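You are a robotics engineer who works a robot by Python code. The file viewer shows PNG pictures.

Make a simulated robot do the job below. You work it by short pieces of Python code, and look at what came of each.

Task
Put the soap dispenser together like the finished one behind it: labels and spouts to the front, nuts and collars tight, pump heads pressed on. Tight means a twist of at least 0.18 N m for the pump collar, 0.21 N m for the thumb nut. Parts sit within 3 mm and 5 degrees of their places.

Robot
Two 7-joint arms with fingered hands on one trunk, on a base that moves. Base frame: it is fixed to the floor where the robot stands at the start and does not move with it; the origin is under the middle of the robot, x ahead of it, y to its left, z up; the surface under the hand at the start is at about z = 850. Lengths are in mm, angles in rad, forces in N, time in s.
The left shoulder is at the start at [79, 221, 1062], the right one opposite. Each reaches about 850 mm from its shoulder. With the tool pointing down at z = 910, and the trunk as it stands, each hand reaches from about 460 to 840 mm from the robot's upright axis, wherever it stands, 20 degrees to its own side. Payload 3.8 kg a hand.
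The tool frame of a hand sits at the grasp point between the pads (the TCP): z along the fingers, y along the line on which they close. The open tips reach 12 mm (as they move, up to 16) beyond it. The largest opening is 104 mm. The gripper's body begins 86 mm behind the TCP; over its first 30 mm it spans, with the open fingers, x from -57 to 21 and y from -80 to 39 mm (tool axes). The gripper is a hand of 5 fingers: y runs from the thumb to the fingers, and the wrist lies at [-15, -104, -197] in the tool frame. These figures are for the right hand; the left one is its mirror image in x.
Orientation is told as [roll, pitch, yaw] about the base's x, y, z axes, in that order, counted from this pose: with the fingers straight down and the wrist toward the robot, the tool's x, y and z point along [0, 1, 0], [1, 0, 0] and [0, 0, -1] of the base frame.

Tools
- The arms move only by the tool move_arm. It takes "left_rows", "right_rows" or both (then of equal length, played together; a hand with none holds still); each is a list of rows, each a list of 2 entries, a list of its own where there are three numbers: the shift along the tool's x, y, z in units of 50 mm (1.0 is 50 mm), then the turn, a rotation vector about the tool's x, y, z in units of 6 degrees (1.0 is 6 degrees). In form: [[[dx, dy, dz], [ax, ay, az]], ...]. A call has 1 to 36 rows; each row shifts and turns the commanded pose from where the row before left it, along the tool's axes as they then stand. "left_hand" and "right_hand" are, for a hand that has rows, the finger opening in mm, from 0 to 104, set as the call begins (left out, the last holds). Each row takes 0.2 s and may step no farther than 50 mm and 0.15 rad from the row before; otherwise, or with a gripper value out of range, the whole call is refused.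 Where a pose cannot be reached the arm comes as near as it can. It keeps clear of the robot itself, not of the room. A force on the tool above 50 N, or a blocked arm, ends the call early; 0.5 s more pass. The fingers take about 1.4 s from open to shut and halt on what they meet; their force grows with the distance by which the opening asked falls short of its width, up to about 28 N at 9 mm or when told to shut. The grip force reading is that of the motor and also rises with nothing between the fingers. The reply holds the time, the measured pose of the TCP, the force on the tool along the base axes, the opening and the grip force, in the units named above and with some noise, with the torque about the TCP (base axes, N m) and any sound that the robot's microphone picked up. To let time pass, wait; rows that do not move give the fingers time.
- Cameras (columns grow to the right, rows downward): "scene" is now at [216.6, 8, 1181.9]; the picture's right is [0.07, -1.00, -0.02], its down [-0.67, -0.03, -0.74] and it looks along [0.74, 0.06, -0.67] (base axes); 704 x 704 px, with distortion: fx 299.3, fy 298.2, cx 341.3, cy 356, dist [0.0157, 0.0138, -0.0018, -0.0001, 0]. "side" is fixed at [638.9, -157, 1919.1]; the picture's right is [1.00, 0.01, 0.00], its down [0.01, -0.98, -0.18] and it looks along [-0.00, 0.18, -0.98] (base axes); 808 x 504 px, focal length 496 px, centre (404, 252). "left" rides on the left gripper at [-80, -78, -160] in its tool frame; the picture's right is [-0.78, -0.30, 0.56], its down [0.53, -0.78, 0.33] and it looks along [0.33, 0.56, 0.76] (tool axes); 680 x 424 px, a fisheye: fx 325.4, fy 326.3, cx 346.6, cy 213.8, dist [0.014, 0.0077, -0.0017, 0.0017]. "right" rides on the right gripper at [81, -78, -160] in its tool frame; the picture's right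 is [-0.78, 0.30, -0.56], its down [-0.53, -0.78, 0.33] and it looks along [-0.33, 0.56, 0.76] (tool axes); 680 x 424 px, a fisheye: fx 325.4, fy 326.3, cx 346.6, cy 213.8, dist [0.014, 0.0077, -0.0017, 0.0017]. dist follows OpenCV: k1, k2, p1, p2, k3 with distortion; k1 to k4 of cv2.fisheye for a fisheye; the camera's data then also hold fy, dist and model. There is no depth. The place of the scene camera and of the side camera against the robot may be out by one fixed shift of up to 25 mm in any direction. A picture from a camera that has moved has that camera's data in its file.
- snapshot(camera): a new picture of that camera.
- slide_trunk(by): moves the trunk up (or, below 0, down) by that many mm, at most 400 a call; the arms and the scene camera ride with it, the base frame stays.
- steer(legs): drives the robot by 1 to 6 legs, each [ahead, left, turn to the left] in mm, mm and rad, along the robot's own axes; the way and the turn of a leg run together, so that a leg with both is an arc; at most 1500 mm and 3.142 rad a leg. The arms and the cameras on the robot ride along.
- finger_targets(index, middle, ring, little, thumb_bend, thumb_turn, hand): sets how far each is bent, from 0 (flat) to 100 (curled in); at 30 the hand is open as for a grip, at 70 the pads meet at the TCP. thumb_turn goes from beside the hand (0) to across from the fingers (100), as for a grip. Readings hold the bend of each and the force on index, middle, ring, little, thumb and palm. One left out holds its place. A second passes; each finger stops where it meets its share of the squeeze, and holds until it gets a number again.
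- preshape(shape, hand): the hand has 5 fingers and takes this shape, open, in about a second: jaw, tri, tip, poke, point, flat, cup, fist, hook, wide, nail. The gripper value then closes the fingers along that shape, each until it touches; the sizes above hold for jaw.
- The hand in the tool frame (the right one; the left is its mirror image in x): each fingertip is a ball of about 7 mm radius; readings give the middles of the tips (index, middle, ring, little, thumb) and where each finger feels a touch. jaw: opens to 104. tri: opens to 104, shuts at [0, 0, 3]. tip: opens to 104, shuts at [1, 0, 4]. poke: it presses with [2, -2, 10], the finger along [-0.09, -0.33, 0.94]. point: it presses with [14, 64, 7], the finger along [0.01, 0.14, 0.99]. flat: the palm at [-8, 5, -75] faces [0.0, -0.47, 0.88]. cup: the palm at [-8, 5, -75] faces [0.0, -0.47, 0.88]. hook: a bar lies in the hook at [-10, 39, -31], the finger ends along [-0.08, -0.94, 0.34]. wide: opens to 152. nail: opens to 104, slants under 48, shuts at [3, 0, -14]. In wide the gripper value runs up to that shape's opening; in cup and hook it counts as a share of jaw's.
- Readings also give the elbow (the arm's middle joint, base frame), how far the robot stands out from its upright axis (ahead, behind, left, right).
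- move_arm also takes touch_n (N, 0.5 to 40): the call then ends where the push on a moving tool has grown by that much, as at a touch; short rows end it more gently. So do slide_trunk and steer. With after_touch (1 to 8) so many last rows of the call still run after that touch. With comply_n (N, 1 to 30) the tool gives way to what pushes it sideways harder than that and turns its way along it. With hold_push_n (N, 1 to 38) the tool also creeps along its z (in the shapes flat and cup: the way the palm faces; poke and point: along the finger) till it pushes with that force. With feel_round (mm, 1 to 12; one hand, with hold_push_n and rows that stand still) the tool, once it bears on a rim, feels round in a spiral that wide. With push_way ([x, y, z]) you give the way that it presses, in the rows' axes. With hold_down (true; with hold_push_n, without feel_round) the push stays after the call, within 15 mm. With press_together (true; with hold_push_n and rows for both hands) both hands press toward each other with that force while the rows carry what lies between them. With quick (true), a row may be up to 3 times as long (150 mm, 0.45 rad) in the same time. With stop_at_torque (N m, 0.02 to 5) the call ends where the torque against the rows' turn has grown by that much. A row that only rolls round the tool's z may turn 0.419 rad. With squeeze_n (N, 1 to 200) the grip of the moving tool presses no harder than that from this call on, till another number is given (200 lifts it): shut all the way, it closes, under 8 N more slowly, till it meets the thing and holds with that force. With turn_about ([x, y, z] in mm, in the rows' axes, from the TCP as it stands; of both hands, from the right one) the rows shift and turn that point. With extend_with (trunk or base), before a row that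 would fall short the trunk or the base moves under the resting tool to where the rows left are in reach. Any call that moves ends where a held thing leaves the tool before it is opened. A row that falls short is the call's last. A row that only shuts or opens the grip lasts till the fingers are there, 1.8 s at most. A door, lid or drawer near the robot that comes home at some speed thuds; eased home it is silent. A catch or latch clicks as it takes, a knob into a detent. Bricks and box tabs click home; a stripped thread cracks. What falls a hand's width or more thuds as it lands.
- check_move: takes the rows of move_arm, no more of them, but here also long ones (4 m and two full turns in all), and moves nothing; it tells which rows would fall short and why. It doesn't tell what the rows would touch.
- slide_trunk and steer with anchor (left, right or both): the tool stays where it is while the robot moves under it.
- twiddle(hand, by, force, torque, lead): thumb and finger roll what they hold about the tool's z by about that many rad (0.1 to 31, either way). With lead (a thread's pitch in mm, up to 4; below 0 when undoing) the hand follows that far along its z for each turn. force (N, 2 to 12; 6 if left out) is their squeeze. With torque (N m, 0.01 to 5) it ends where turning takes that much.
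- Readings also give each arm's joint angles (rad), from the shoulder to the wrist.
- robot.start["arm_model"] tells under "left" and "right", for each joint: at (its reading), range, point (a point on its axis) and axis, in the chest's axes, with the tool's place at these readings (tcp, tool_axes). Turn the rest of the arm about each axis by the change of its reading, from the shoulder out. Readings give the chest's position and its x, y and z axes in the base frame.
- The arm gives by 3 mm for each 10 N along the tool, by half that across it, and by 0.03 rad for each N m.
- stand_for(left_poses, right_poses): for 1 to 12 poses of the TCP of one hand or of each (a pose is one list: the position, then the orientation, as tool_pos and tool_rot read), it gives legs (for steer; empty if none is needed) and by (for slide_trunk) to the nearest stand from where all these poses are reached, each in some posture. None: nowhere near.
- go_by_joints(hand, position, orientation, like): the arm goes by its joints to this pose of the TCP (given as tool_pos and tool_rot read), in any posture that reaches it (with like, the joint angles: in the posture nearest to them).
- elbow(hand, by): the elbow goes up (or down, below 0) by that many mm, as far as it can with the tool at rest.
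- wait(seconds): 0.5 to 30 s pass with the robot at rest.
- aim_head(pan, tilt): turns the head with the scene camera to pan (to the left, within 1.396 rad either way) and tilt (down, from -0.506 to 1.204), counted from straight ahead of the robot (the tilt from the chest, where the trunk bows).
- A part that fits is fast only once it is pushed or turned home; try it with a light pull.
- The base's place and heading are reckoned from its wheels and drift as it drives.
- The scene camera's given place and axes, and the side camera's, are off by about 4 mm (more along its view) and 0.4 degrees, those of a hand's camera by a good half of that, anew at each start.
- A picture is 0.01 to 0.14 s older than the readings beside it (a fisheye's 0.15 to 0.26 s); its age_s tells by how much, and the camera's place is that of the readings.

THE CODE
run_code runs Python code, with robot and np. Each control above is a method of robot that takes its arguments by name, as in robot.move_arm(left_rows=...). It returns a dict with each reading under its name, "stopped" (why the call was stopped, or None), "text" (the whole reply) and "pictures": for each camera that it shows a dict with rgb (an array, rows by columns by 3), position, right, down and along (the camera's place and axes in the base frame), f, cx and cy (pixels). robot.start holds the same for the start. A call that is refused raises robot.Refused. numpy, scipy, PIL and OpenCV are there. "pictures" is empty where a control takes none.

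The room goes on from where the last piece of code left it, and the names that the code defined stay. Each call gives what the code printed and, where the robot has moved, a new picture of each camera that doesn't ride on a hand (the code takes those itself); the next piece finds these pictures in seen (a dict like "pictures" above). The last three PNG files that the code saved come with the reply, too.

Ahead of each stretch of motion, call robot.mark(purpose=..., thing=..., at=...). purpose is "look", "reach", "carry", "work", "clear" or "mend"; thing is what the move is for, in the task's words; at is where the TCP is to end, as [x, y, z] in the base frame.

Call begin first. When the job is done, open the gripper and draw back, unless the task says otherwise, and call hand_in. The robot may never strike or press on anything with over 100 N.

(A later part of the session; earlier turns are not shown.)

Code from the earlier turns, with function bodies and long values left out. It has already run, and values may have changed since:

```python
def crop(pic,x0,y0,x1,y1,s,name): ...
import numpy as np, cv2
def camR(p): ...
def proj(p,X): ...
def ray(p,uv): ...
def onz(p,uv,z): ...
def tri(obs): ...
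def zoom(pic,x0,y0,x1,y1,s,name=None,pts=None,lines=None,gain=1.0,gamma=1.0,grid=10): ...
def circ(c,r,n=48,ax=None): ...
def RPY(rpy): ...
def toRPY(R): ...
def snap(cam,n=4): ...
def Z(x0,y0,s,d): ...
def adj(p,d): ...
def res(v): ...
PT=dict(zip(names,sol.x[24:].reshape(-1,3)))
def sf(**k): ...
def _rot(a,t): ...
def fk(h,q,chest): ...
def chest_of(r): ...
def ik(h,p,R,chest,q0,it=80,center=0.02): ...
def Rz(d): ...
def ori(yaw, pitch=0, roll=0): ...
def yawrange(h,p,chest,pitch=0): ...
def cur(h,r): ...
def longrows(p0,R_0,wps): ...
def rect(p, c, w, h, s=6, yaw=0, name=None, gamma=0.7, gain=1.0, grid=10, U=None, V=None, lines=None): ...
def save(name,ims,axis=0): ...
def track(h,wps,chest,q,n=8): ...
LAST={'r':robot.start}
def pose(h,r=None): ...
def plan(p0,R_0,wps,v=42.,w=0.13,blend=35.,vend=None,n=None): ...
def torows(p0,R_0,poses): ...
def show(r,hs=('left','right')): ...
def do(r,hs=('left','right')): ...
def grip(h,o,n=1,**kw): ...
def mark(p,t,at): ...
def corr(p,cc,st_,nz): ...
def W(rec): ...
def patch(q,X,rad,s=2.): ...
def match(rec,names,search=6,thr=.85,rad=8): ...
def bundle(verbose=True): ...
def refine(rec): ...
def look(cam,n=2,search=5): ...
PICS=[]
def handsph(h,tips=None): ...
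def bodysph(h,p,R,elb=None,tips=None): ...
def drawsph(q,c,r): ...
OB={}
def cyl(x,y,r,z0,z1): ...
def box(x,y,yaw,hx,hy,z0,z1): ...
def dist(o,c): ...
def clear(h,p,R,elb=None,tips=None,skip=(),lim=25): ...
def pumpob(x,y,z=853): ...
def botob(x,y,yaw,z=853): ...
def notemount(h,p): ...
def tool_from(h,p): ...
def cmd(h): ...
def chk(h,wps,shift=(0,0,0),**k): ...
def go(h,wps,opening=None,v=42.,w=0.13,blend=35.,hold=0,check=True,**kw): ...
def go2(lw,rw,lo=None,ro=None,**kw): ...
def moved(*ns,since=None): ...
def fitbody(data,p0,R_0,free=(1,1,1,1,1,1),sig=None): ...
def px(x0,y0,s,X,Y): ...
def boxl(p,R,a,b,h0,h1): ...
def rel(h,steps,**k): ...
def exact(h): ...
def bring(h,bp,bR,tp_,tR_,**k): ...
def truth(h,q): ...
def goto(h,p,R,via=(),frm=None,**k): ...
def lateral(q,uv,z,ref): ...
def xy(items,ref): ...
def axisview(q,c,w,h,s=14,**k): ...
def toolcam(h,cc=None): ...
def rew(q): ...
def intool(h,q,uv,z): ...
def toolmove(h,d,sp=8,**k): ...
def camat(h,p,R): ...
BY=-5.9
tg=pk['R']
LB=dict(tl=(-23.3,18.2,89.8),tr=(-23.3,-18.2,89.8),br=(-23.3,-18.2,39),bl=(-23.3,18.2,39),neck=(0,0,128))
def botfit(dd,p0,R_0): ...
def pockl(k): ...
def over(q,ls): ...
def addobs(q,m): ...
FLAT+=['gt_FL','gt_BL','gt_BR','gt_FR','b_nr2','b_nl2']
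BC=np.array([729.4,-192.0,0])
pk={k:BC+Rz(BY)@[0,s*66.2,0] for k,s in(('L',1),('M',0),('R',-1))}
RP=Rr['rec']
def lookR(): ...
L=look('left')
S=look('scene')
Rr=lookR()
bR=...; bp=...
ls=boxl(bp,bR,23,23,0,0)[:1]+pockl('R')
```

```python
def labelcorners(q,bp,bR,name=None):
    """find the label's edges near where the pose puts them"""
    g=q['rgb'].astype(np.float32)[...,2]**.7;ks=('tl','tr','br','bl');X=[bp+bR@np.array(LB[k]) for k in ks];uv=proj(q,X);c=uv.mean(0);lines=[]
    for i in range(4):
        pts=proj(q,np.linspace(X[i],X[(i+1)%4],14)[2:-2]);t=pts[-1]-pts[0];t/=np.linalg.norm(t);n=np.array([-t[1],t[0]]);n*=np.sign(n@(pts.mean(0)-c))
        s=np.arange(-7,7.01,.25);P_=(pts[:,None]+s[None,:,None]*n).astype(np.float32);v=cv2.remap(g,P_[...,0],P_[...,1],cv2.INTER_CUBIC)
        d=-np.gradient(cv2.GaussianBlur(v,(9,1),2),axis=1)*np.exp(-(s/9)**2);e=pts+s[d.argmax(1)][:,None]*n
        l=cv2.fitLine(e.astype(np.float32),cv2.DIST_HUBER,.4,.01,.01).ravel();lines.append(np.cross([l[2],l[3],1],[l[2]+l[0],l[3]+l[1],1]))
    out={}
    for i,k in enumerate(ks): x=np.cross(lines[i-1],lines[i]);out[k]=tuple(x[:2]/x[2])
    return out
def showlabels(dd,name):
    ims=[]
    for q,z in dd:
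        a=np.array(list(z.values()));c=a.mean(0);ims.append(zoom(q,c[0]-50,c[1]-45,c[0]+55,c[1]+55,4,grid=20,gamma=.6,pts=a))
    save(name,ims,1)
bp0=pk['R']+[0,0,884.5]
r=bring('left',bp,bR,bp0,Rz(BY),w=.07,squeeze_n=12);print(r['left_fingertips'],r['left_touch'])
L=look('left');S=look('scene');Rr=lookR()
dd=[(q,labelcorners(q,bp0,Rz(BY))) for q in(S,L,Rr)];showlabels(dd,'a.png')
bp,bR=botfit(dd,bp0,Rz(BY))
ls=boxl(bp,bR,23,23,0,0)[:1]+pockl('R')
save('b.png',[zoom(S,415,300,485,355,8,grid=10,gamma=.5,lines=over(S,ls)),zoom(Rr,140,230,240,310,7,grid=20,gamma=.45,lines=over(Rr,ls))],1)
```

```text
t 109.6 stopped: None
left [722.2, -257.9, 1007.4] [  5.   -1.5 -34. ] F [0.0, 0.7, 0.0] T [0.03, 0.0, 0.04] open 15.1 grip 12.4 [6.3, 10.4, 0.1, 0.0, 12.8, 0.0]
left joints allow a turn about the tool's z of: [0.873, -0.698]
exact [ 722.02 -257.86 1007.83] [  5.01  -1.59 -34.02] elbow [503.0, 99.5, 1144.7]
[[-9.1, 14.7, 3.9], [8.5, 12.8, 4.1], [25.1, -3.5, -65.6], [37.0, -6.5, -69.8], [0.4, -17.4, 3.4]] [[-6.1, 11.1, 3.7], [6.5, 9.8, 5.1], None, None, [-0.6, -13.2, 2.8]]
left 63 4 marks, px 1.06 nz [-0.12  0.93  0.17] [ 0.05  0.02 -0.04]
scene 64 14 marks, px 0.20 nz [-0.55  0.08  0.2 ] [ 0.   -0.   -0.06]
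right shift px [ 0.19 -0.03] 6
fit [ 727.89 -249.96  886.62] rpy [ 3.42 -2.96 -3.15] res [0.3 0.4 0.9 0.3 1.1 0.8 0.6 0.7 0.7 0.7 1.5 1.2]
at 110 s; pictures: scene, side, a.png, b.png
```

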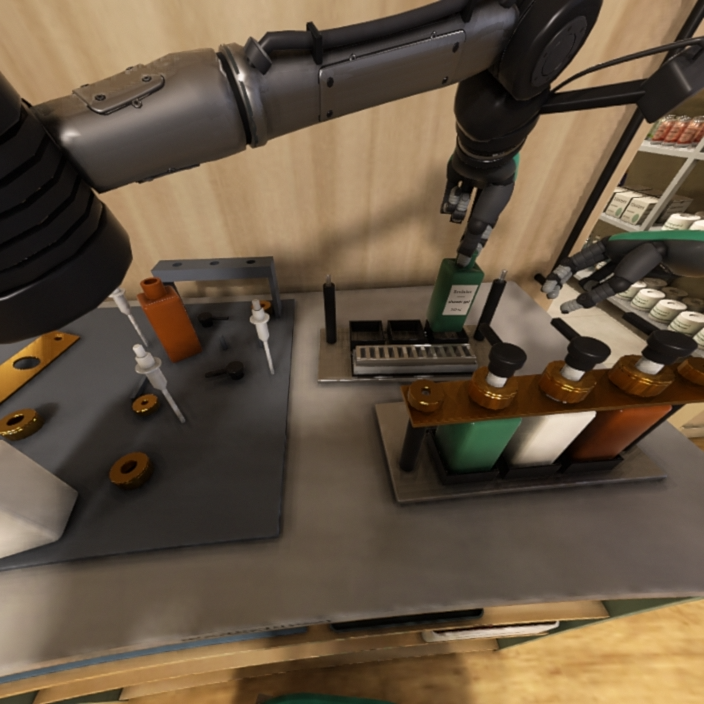

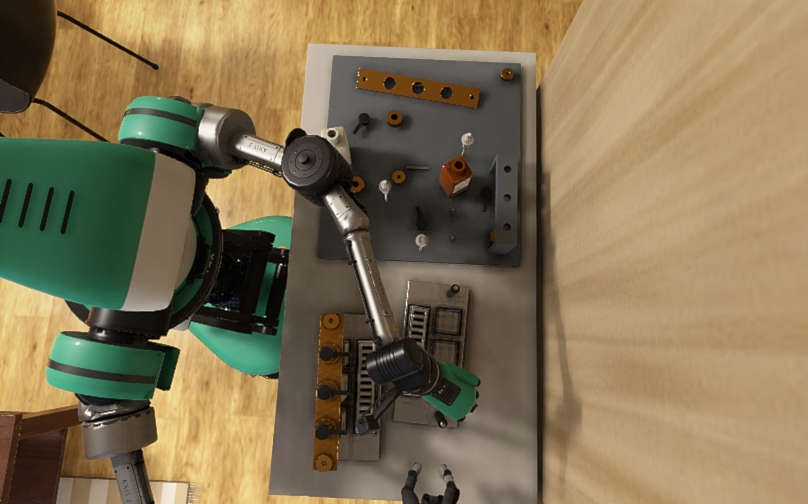

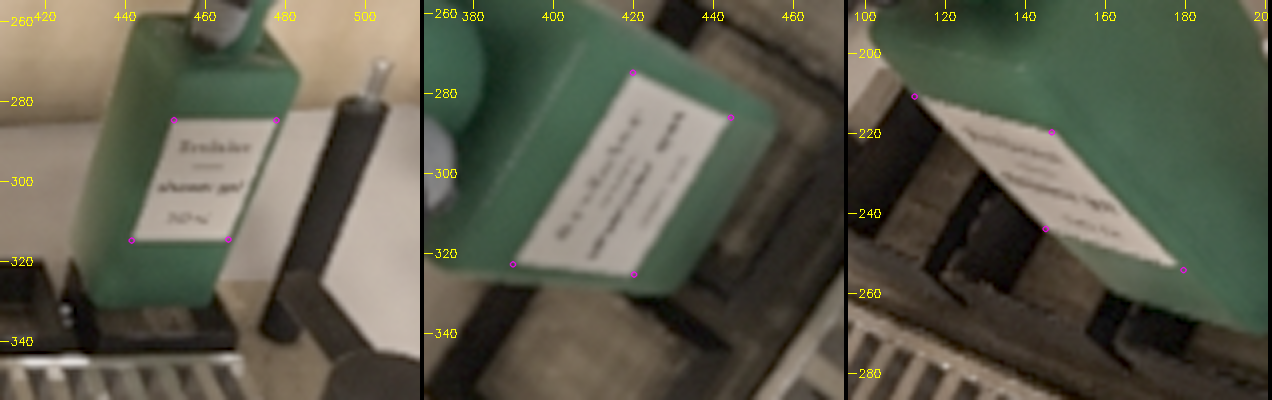

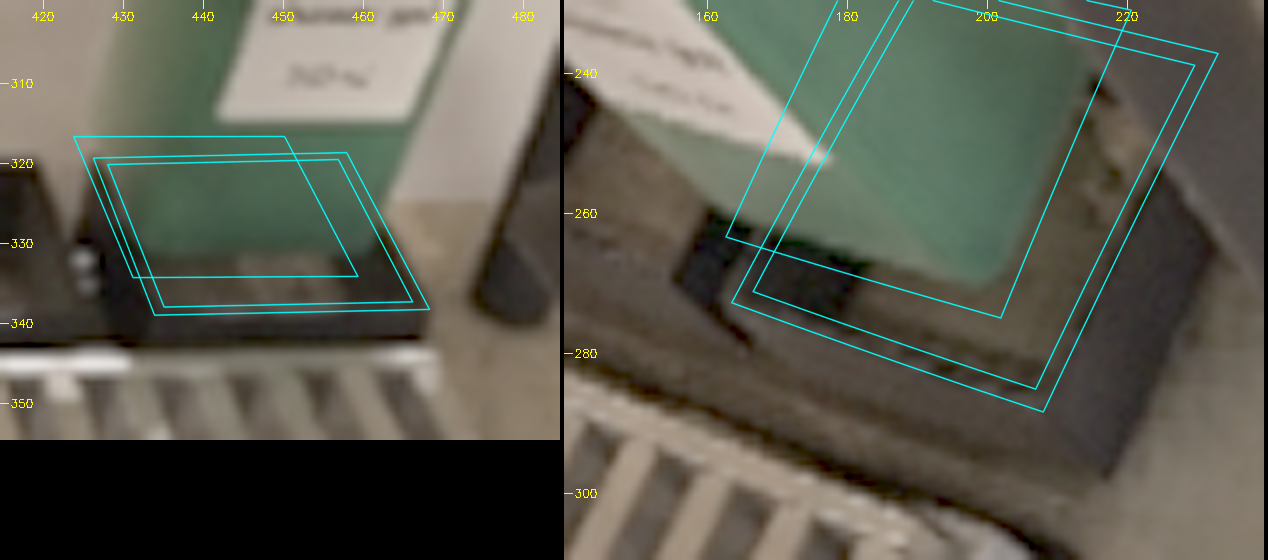

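```python
for i in range(2):
    r=do(robot.wait(seconds=0.6),('left',));print(r['left_fingertips'],r['left_touch'])
    L=look('left');S=look('scene');Rr=lookR()
    dd=[(q,labelcorners(q,bp,bR)) for q in(S,L,Rr)]
    bp,bR=botfit(dd,bp,bR)
showlabels(dd,'a.png')
```

```text
t 110.2 stopped: None
left [722.0, -257.8, 1007.4] [  5.2  -1.6 -34.1] F [-0.2, 0.3, -1.9] T [-0.04, 0.01, 0.0] open 15.3 grip 11.7 [5.6, 9.7, 0.1, 0.0, 11.7, 0.1]
[[-9.1, 14.7, 3.9], [8.5, 12.8, 4.1], [25.1, -3.5, -65.6], [37.0, -6.5, -69.8], [0.4, -17.4, 3.4]] [[-5.9, 12.0, 4.3], [5.4, 8.9, 4.8], None, None, [0.5, -13.1, 2.6]]
left 65 4 marks, px 0.60 nz [1.35 0.9  0.87] [ 0.03 -0.06  0.  ]
scene 66 14 marks, px 0.33 nz [-0.51  0.23  0.26] [ 0.01  0.01 -0.07]
right shift px [ 0.16 -0.07] 6
fit [ 728.04 -250.39  886.95] rpy [ 3.22 -2.9  -3.6 ] res [0.2 0.3 0.3 0.4 0.5 0.4 0.3 0.2 0.8 0.4 1.3 1.1]
t 110.8 stopped: None
left [721.9, -257.8, 1007.4] [  5.2  -1.6 -34.1] F [-0.1, 0.8, -0.5] T [0.0, 0.03, -0.01] open 15.4 grip 11.7 [5.6, 9.7, 0.0, 0.0, 11.8, 0.0]
[[-9.1, 14.7, 3.9], [8.5, 12.8, 4.1], [25.1, -3.5, -65.6], [37.0, -6.5, -69.8], [0.4, -17.4, 3.4]] [[-6.1, 10.1, 3.9], [6.2, 8.9, 5.4], None, None, [-0.3, -12.7, 3.2]]
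left 67 4 marks, px 0.51 nz [1.25 0.93 0.98] [ 0.02 -0.06  0.02]
scene 68 14 marks, px 0.32 nz [-0.5   0.09  0.31] [ 0.02  0.02 -0.07]
right shift px [ 0.22 -0.14] 5
fit [ 728.41 -250.56  886.96] rpy [ 3.21 -3.15 -3.86] res [0.1 0.3 0.6 0.3 0.8 0.6 0.4 0.3 0.8 0.7 0.9 1.1]
at 111 s; pictures: scene, side, a.png
```

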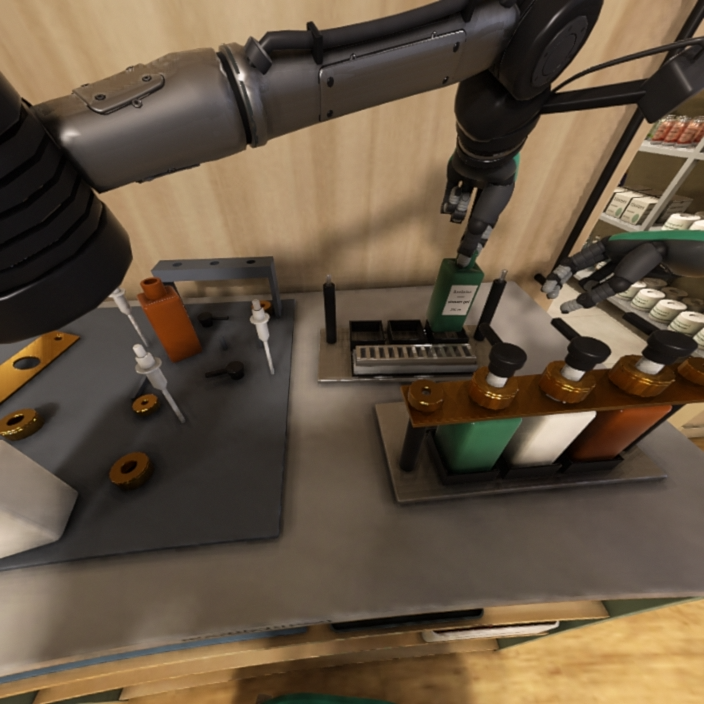

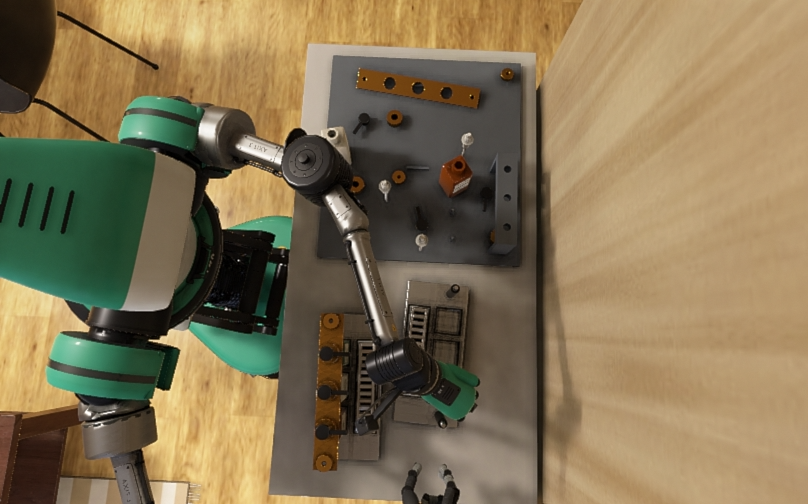

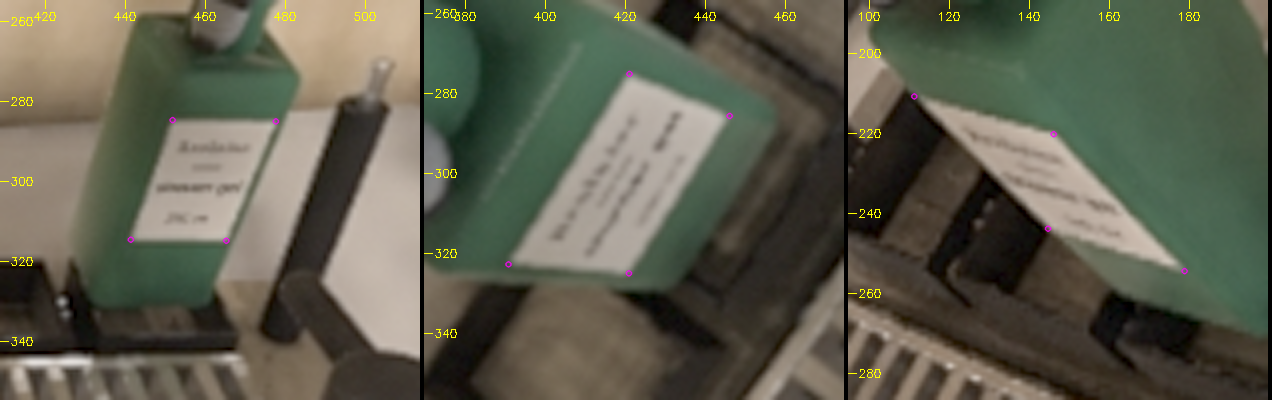

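```python
bp0=pk['R']+[0,0,888]
r=bring('left',bp,bR,bp0,Rz(BY),w=.07)
L=look('left');S=look('scene');Rr=lookR()
dd=[(q,labelcorners(q,bp0,Rz(BY))) for q in(S,L,Rr)];showlabels(dd,'a.png')
bp,bR=botfit(dd,bp0,Rz(BY));print(bp-pk['R'])
```

```text
t 111.8 stopped: None
left [722.9, -259.3, 1010.3] [  0.9  -0.5 -36.2] F [-0.4, 0.6, -1.9] T [0.03, -0.06, -0.03] open 15.4 grip 11.7 [5.6, 9.8, 0.0, 0.1, 11.7, 0.0]
left joints allow a turn about the tool's z of: [0.873, -0.698]
exact [ 723.34 -258.88 1010.25] [  0.87  -0.5  -36.14] elbow [504.3, 104.1, 1138.9]
left 69 4 marks, px 0.37 nz [ 0.39  1.2  -0.32] [ 0.08 -0.01 -0.03]
scene 70 13 marks, px 0.19 nz [-0.2   0.3  -0.17] [ 0.03 -0.   -0.06]
right shift px [ 0.1  -0.03] 6
fit [ 722.49 -256.5   887.95] rpy [ 0.39  0.01 -5.71] res [0.9 0.8 1.  0.7 0.6 0.6 0.1 0.1 0.5 0.6 0.7 1.5]
[ -0.1    1.35 887.95]
at 112 s; pictures: scene, side, a.png
```

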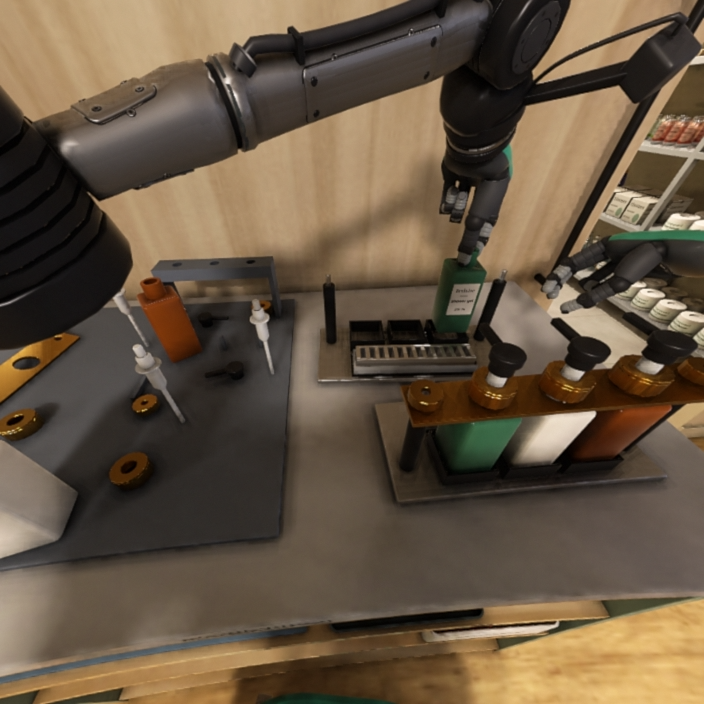

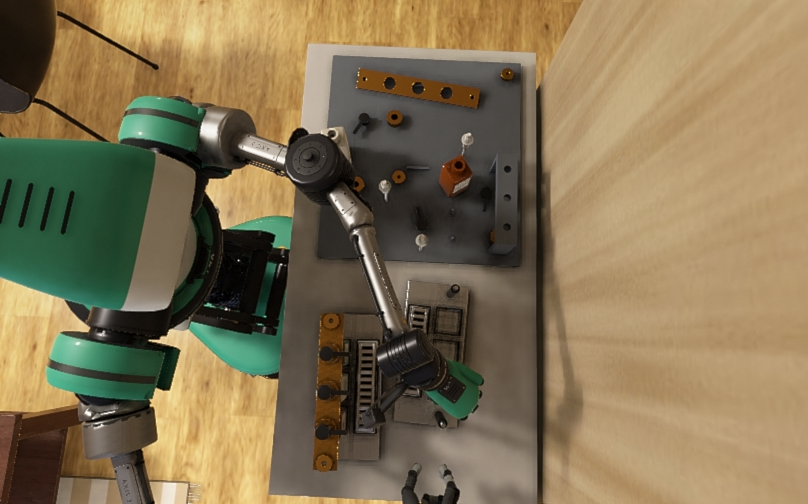

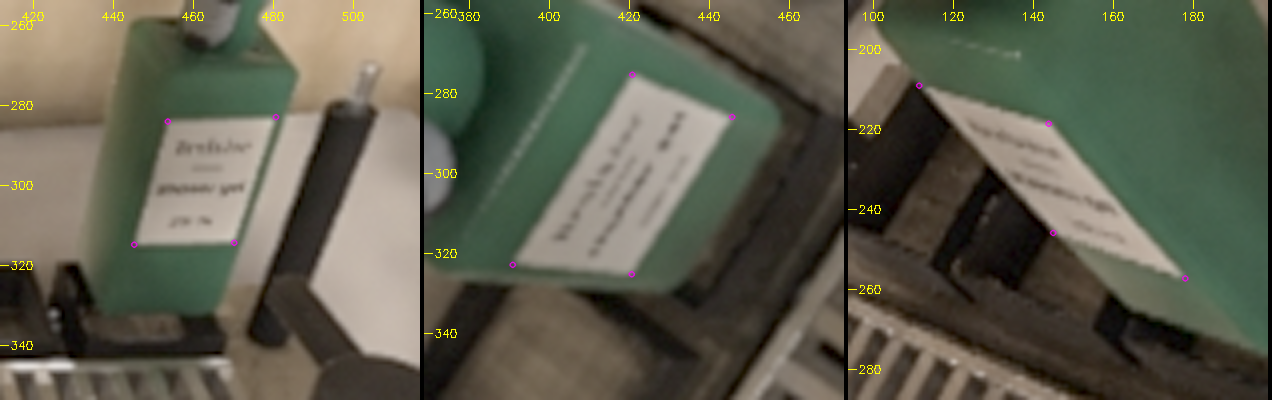

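```python
r=rel('left',[((0,-1.2,-1.5),-.2,1.5),((0,-1.2,-10),-.2,2.5),((0,-1.2,-22),-.2,4),((0,-1.2,-30),-.2,2)],touch_n=4,blend=.5)
L=look('left');S=look('scene');Rr=lookR()
b0=pk['R']+[0,0,exact('left')[0][2]-122.3]
dd=[(q,labelcorners(q,b0,Rz(BY))) for q in(S,L,Rr)];showlabels(dd,'a.png')
bp,bR=botfit(dd,b0,Rz(BY));print(bp-pk['R'])
```

```text
t 114.8 stopped: None
left [724.0, -260.7, 981.0] [  0.9  -0.6 -36.2] F [0.8, 0.8, 1.0] T [0.01, -0.01, -0.01] open 16.3 grip 12.3 [5.2, 10.3, 0.1, 0.0, 12.5, 0.0]
left joints allow a turn about the tool's z of: [0.873, -0.698]
exact [ 723.45 -260.35  981.73] [  0.91  -0.56 -36.15] elbow [509.7, 108.4, 1126.3]
left 71 5 marks, px 0.32 nz [0.96 0.35 0.17] [ 0.04 -0.07 -0.08]
scene 72 13 marks, px 0.28 nz [-0.33 -0.07  0.17] [ 0.04  0.03 -0.06]
right shift px [ 0.12 -0.01] 6
fit [ 721.75 -257.02  859.99] rpy [ 1.43  0.41 -4.21] res [0.5 0.8 0.8 0.5 0.8 0.4 0.3 0.3 1.4 0.5 0.5 0.6]
[ -0.85   0.83 859.99]
at 115 s; pictures: scene, side, a.png
```

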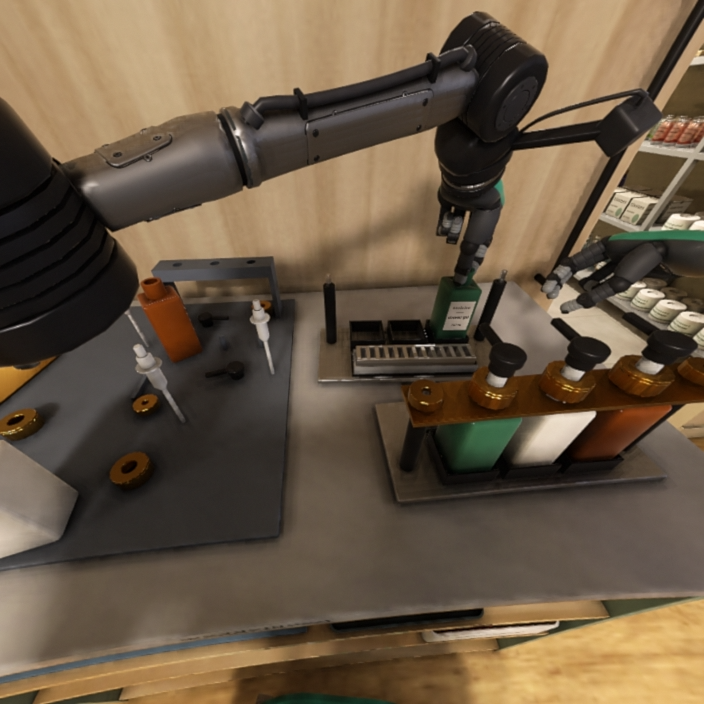

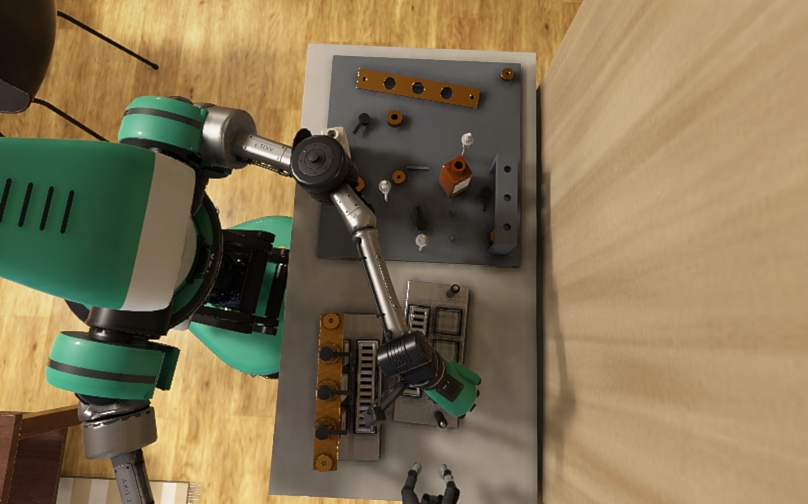

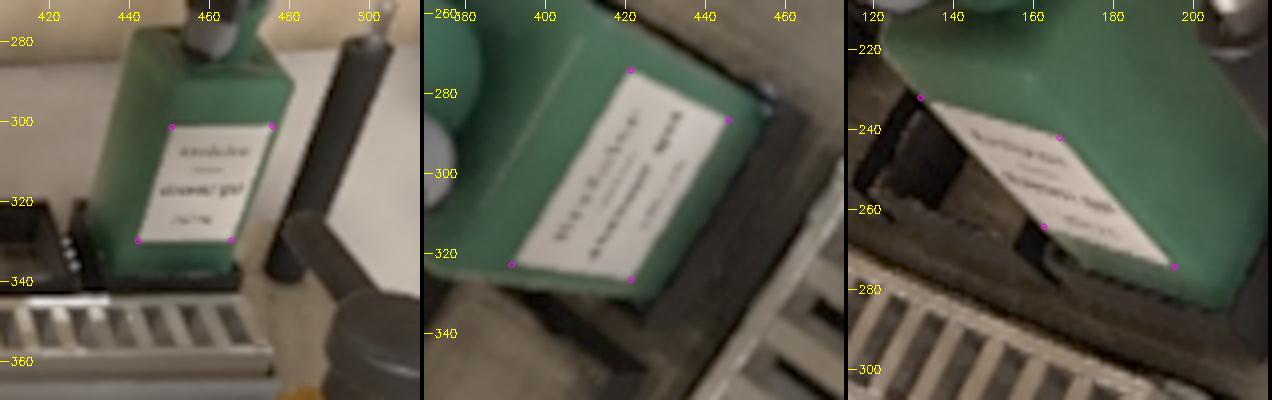

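```python
mark('clear','green bottle',(723,-260,1030))
r=grip('left',40)
OB['green']=botob(*pk['R'][:2],BY,860)
Wn=PT['wneck'];On=PT['oneck'];print(Wn,On)
save('a.png',[rect(W(PICS[5]),Wn*[1,1,0]+[0,0,960],70,70,5,100),rect(W(PICS[47]),Wn*[1,1,0]+[0,0,960],70,70,5,100),rect(W(PICS[5]),On*[1,1,0]+[0,0,960],70,70,5,-57),rect(W(PICS[1]),On*[1,1,0]+[0,0,960],70,70,5,-57)],1)
q=W(PICS[46]);U=Rz(100)@[0,1.,0]
q6=W(PICS[6]);Uo=Rz(-57)@[0,1.,0]
save('b.png',[rect(q,Wn*[1,1,0]+Rz(100)@[23.3,0,0]+[0,0,915],70,130,4.5,U=U,V=[0,0,1],gamma=1.5,gain=1.6),rect(W(PICS[47]),Wn*[1,1,0]+Rz(100)@[23.3,0,0]+[0,0,915],70,130,4.5,U=U,V=[0,0,1],gamma=1.5,gain=1.9),rect(q6,On*[1,1,0]+Rz(-57)@[23.3,0,0]+[0,0,915],70,130,4.5,U=Uo,V=[0,0,1]),rect(W(PICS[1]),On*[1,1,0]+Rz(-57)@[23.3,0,0]+[0,0,915],70,130,4.5,U=Uo,V=[0,0,1])],1)
```

```text
t 116.5 stopped: None
left [724.4, -260.5, 979.2] [  0.9  -0.5 -36.2] F [-0.3, -0.1, 0.8] T [-0.01, -0.01, 0.01] open 40.9 grip 0.0 [0.1, 0.0, 0.0, 0.0, 0.0, 0.0]
left joints allow a turn about the tool's z of: [0.873, -0.698]
[496.75 237.02 985.56] [749.37 174.27 985.59]
at 117 s; pictures: scene, side, a.png, b.png
```

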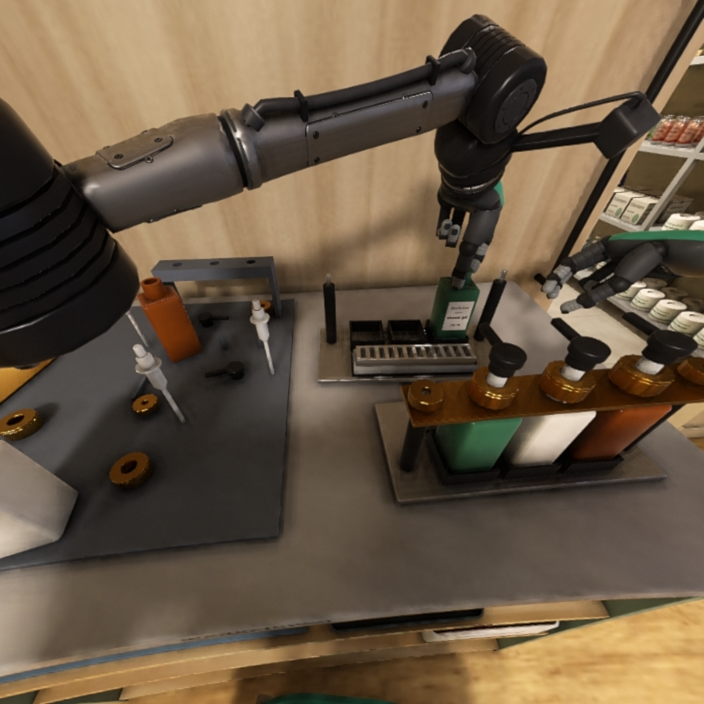

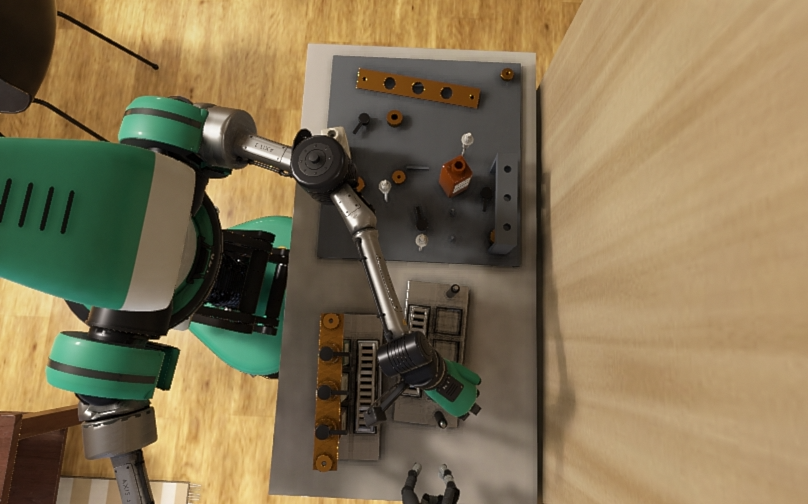

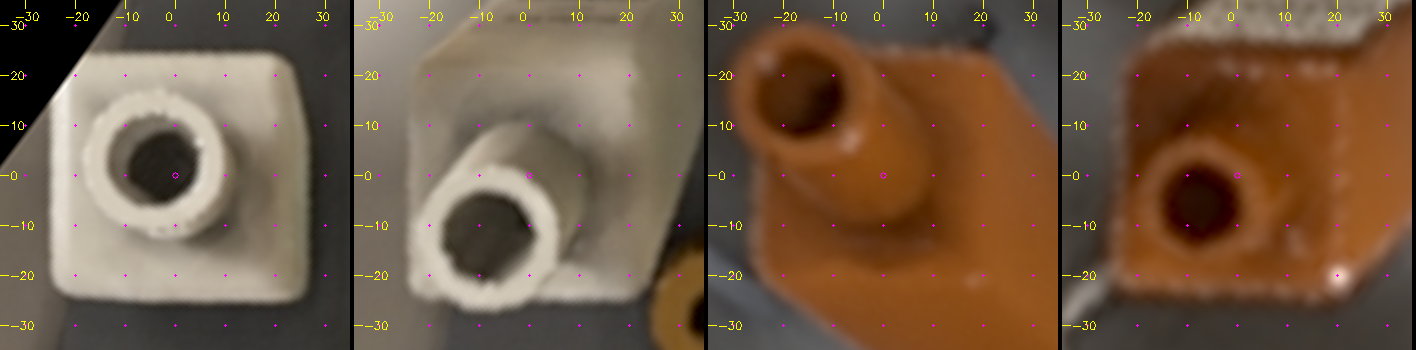

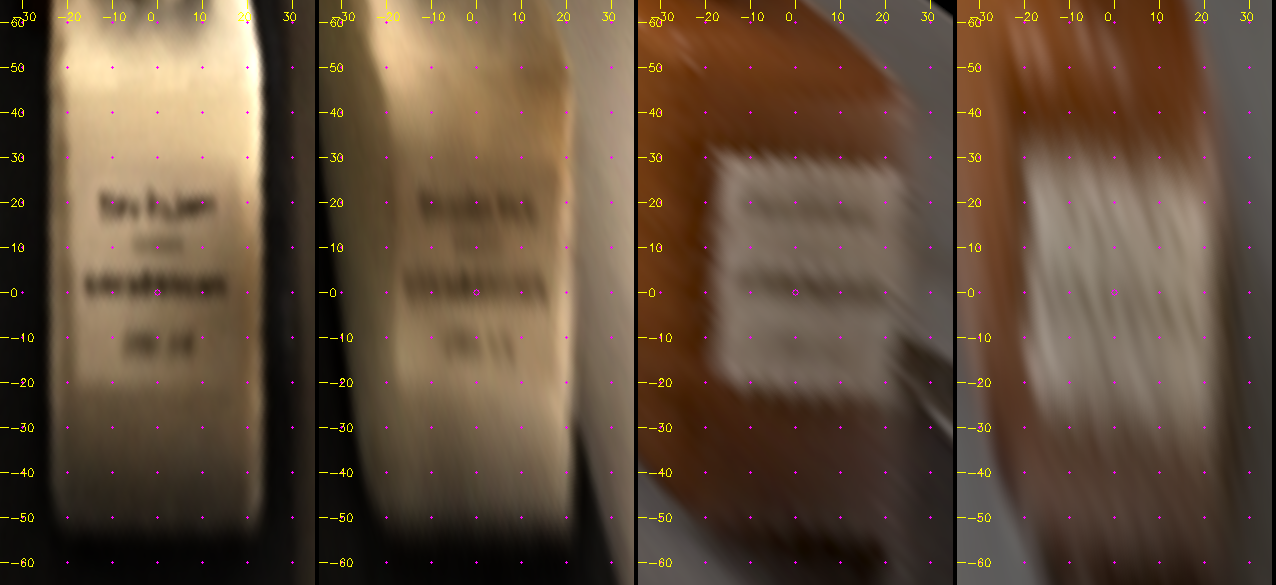

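```python
def approach(h,via,tgt,R,opening=None,sp=20,tips=None,skip=(),**k):
    wp=list(via)+[(tgt,R,sp)];tips=tips or LAST['r'][h+'_fingertips']
    cs=[clear(h,p,Rq,None,tips,lim=12,skip=skip) for p,Rq in plan(*cmd(h),wp)];m={}
    for c in cs:
        for n,v in c.items(): m[n]=min(m.get(n,v),v)
    print('near',m);return go(h,wp,opening=opening,**k)
mark('reach','white bottle',Wn-[0,0,6])
r=approach('left',[((724,-260,1035),ori(-36),30),((560,120,1050),ori(-90)),(Wn+[0,0,50],ori(-104))],Wn+[0,0,18],None)
L=look('left');S=look('scene')
zoom(L,280,180,500,380,4,'a.png',grid=20,gamma=.8,pts=proj(L,[Wn]));print(truth('left',L)[0])
```

```text
near {'green': (5.9, 41)}
t 120.8 stopped: None
left [496.0, 236.9, 1004.5] [   0.2    0.1 -104. ] F [0.5, 1.3, -1.1] T [0.0, 0.02, 0.06] open 40.9 grip 0.1 [0.1, 0.1, 0.0, 0.0, 0.0, 0.0]
left joints allow a turn about the tool's z of: [0.698, -1.222]
exact [ 496.04  237.2  1004.18] [   0.21    0.13 -103.98] elbow [277.4, 495.0, 1075.5]
left 73 2 marks, px 1.26 nz [0.94 0.13 0.81] [-0.02  0.   -0.04]
scene 74 16 marks, px 0.20 nz [-0.35 -0.    0.38] [ 0.01  0.03 -0.04]
[ 496.94  237.55 1004.69]
at 121 s; pictures: scene, side, a.png
```

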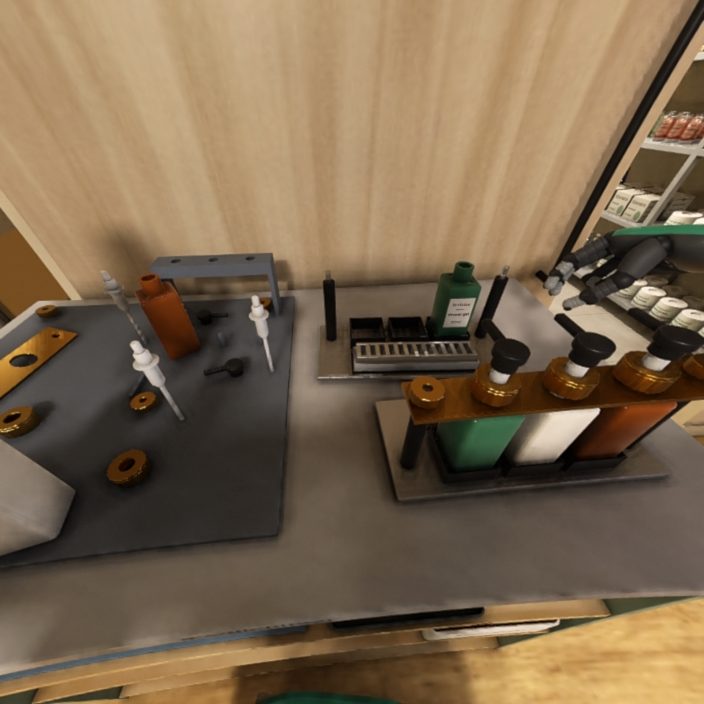

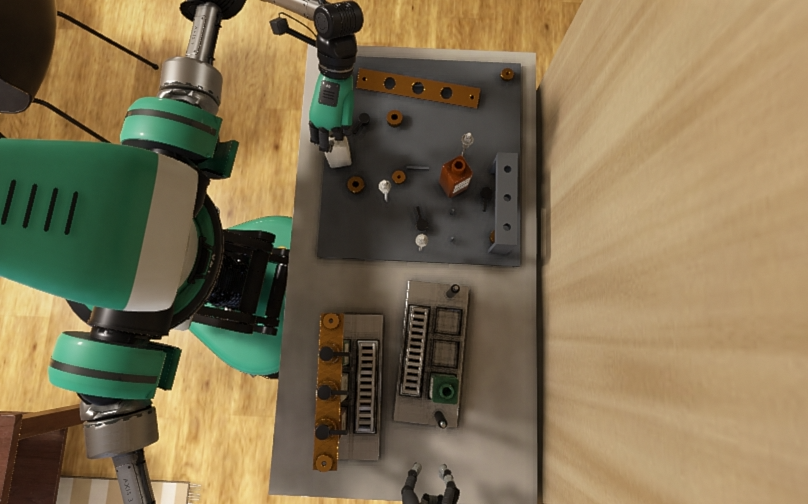

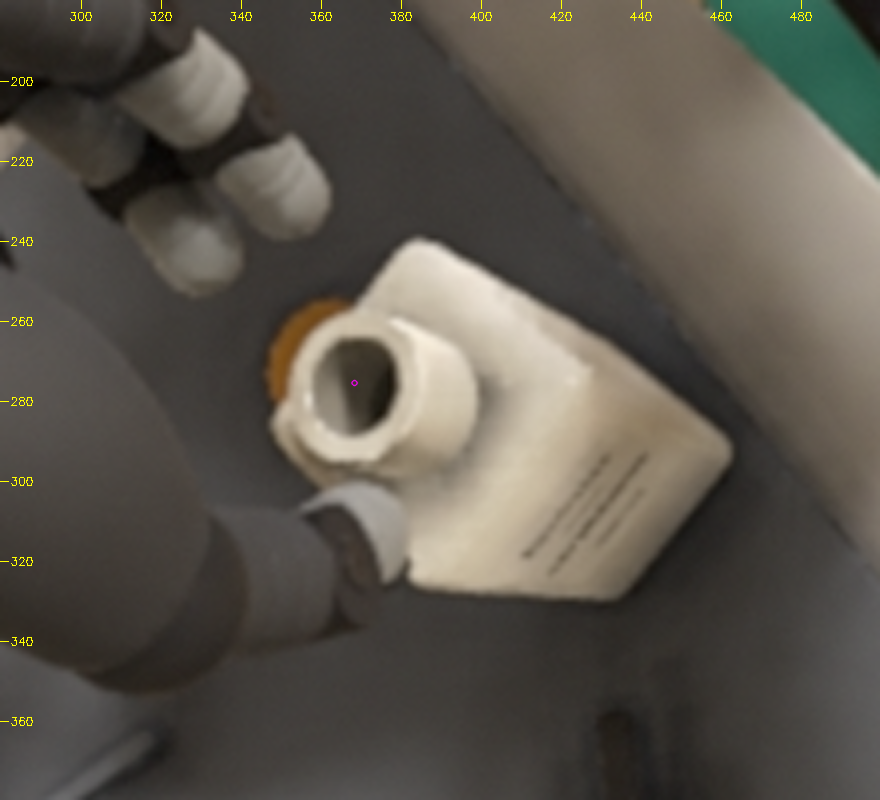

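```python
it,X=intool('left',L,px(280,180,4,355,386),Wn[2]);print(it,X)
WREF=L
r=toolmove('left',(it[0]-.2,it[1]+.8,it[2]+6.5),10)
r=grip('left',0,n=3,squeeze_n=12);print(r['left_fingertips'],r['left_touch'])
assert r['left_grasp_force']>6
moved('wneck');del OB['white']
pc=cmd('left')[0];tg=pk['M'];mark('carry','white bottle',tg+[0,0,982])
wp=[(pc+[0,0,152],None),((640,0,1135),ori(-55)),((722,-165,1120),ori(-32)),(tg+[0,0,1060],None,30),(tg+[0,0,1018],None,14)]
r=go('left',wp,blend=28);print(r['left_fingertips'],r['left_touch'])
L=look('left');S=look('scene');Rr=lookR()
ls=boxl(tg+[0,0,896],Rz(BY),23,23,0,105)
save('a.png',[zoom(S,380,230,470,350,6.5,grid=10,gamma=1.,lines=over(S,ls)),zoom(Rr,50,140,190,290,5.2,grid=20,gamma=1,lines=over(Rr,ls))],1);zoom(L,320,220,500,370,4.5,'b.png',grid=20,gamma=1,lines=over(L,ls));
```

```text
[-0.05 -0.02 19.14] [496.97 237.6  985.56]
t 122.2 stopped: None
left [495.8, 235.5, 976.9] [   0.1    0.2 -103.8] F [0.5, -0.5, 0.7] T [0.01, 0.01, 0.0] open 40.9 grip 0.1 [0.0, 0.0, 0.0, 0.0, 0.1, 0.0]
left joints allow a turn about the tool's z of: [0.873, -1.047]
exact [496.79 236.15 977.32] [   0.05    0.16 -103.84] elbow [263.6, 494.9, 1075.2]
t 124.2 stopped: None
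left [495.9, 235.4, 977.1] [   0.1    0.1 -104. ] F [-0.6, -0.8, 0.2] T [0.04, 0.04, 0.05] open 18.0 grip 12.3 [6.3, 5.6, 0.1, 0.0, 11.0, 0.0]
left joints allow a turn about the tool's z of: [0.873, -1.047]
[[-9.0, 18.2, 4.3], [9.1, 17.0, 3.9], [24.8, -6.7, -61.5], [35.4, -8.6, -67.7], [-0.1, -15.1, 3.7]] [[-6.1, 14.2, 3.4], [6.5, 12.9, 3.3], None, None, [-0.7, -10.8, 2.6]]
t 129.2 stopped: None
left [728.4, -191.9, 1019.5] [ -0.1  -0.2 -32. ] F [-0.4, 0.2, -1.1] T [-0.02, 0.0, -0.01] open 18.0 grip 11.9 [4.3, 5.3, 0.1, 0.0, 9.9, 0.0]
left joints allow a turn about the tool's z of: [1.047, -1.222]
exact [ 728.53 -192.19 1019.16] [ -0.11  -0.14 -31.96] elbow [518.9, 172.5, 1150.6]
[[-9.2, 17.0, 3.2], [9.6, 16.9, 4.0], [25.6, -4.1, -64.8], [36.7, -6.2, -70.8], [-0.1, -15.1, 3.7]] [[-6.3, 13.6, 4.1], [6.4, 13.3, 2.8], None, None, [-0.2, -10.4, 2.3]]
left 75 4 marks, px 0.66 nz [0.39 0.05 1.4 ] [ 0.03 -0.05 -0.05]
scene 76 16 marks, px 0.29 nz [-0.3   0.06  0.02] [ 0.    0.01 -0.03]
right shift px [-0.37  0.03] 6
at 129 s; pictures: scene, side, a.png, b.png
```

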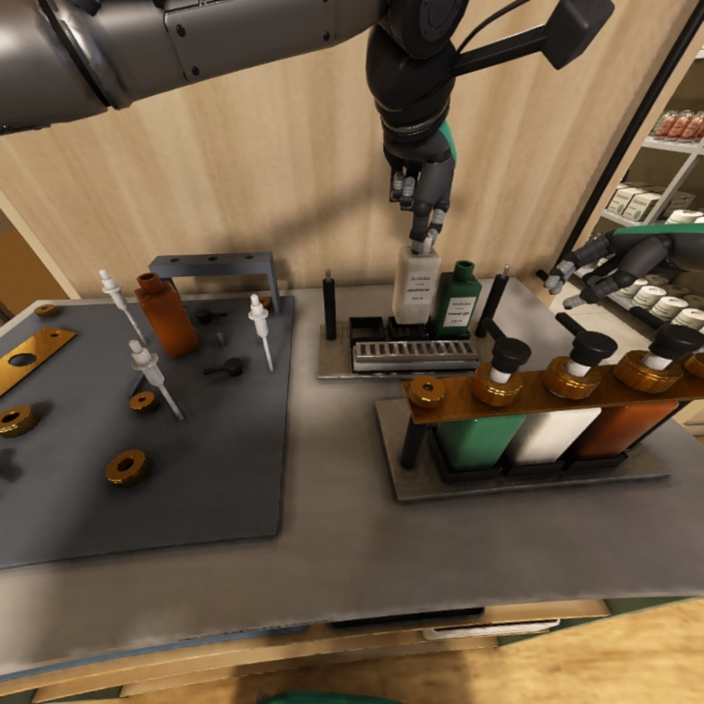

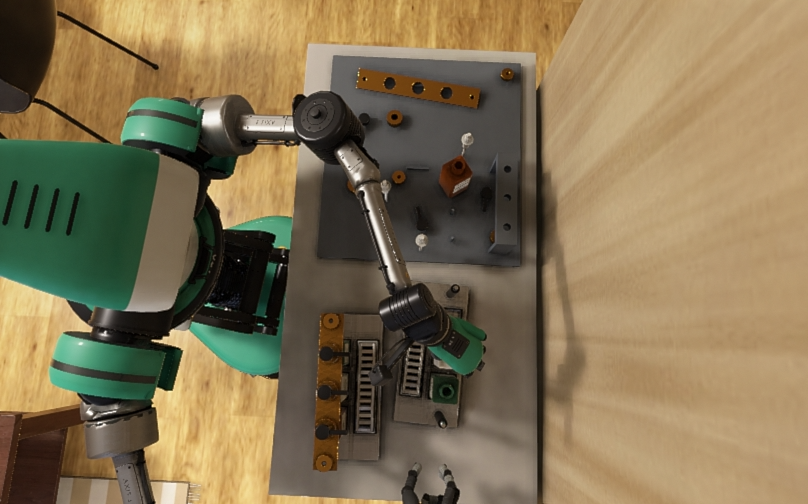

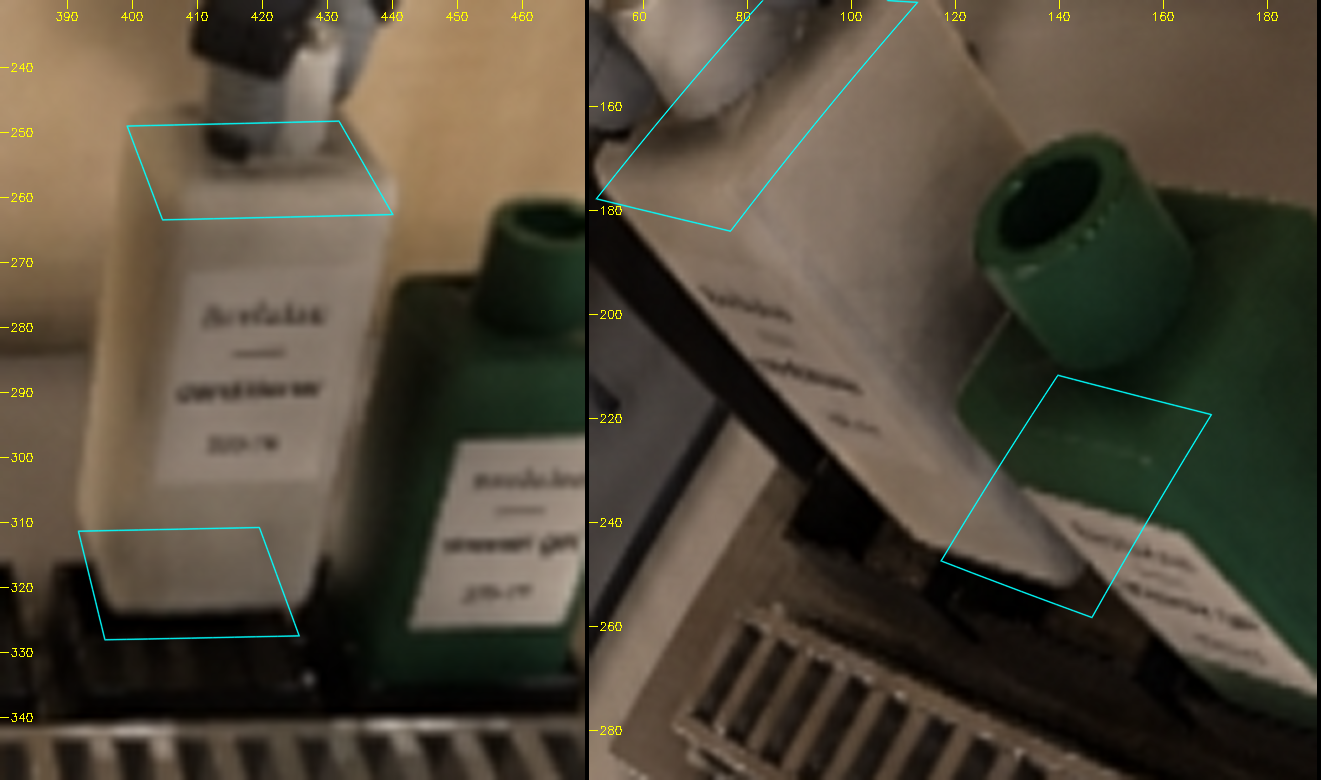

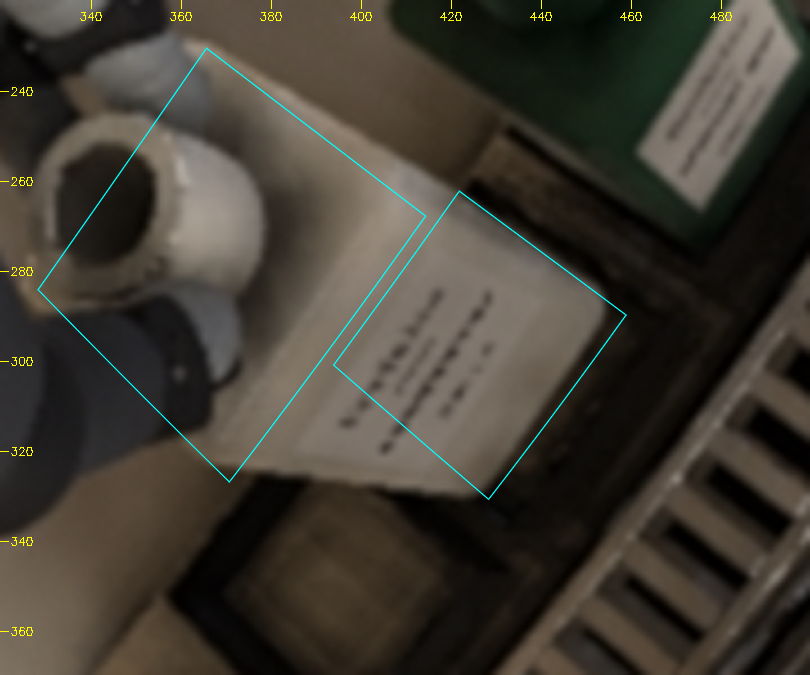

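```python
LB.update(m0=(-23.3,15.8,59.5),m1=(-23.3,-15.8,59.5),t0=(-23.3,12.8,77),t1=(-23.3,-12.8,77))
dd=[(S,Z(380,230,6.5,dict(tl=(186,270),tr=(350,270),br=(315,480),bl=(154,484),m0=(177,393),m1=(322,388),t0=(201,318),t1=(327,316)))),
(L,Z(320,220,4.5,dict(m0=(381,452),m1=(492,294),t0=(342,425),t1=(441,291),neck=(105,204)))),(Rr,Z(50,140,5.2,dict(m0=(163,360),m1=(273,390),t0=(111,292),t1=(203,319))))]
bp,bR=botfit(dd,tg+[0,0,896],Rz(BY));print(bp-tg)
bp0=tg+[0,0,888]
r=bring('left',bp,bR,bp0,Rz(BY),w=.07)
L=look('left');S=look('scene');Rr=lookR()
def labrect(q,bp,bR): return rect(q,bp+bR@[-23.3,0,55],64,130,6,U=bR@[0,-1.,0],V=bR@[0,0,1.],gamma=1.2,gain=2.,lines=[[(-23,-55),(-23,50)],[(23,-55),(23,50)],[(-15.8,4.5),(15.8,4.5)]])
save('a.png',[labrect(q,bp0,Rz(BY)) for q in(S,L,Rr)],1)
```

```text
fit [ 729.18 -190.84  901.35] rpy [ 1.08  0.9  -4.11] res [1.4 2.8 1.  1.2 0.3 0.5 0.2 0.5 0.5 0.3 1.  0.2 0.3 1.2 0.3 1.6 0.5]
[ -0.22   1.16 901.35]
t 130.5 stopped: None
left [726.8, -192.1, 1004.5] [ -0.9  -1.3 -33.7] F [-0.7, -0.2, -1.0] T [-0.02, 0.03, -0.02] open 18.0 grip 12.3 [4.3, 5.5, 0.0, 0.1, 9.9, 0.0]
left joints allow a turn about the tool's z of: [1.222, -1.222]
exact [ 726.9  -191.62 1004.82] [ -0.87  -1.27 -33.72] elbow [526.4, 183.4, 1142.2]
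left 77 4 marks, px 0.43 nz [ 0.08 -0.26  0.58] [ 0.02 -0.05 -0.09]
scene 78 14 marks, px 0.24 nz [-0.17  0.18 -0.07] [ 0.01  0.01 -0.02]
right shift px [ 0.02 -0.06] 6
at 130 s; pictures: scene, side, a.png
```

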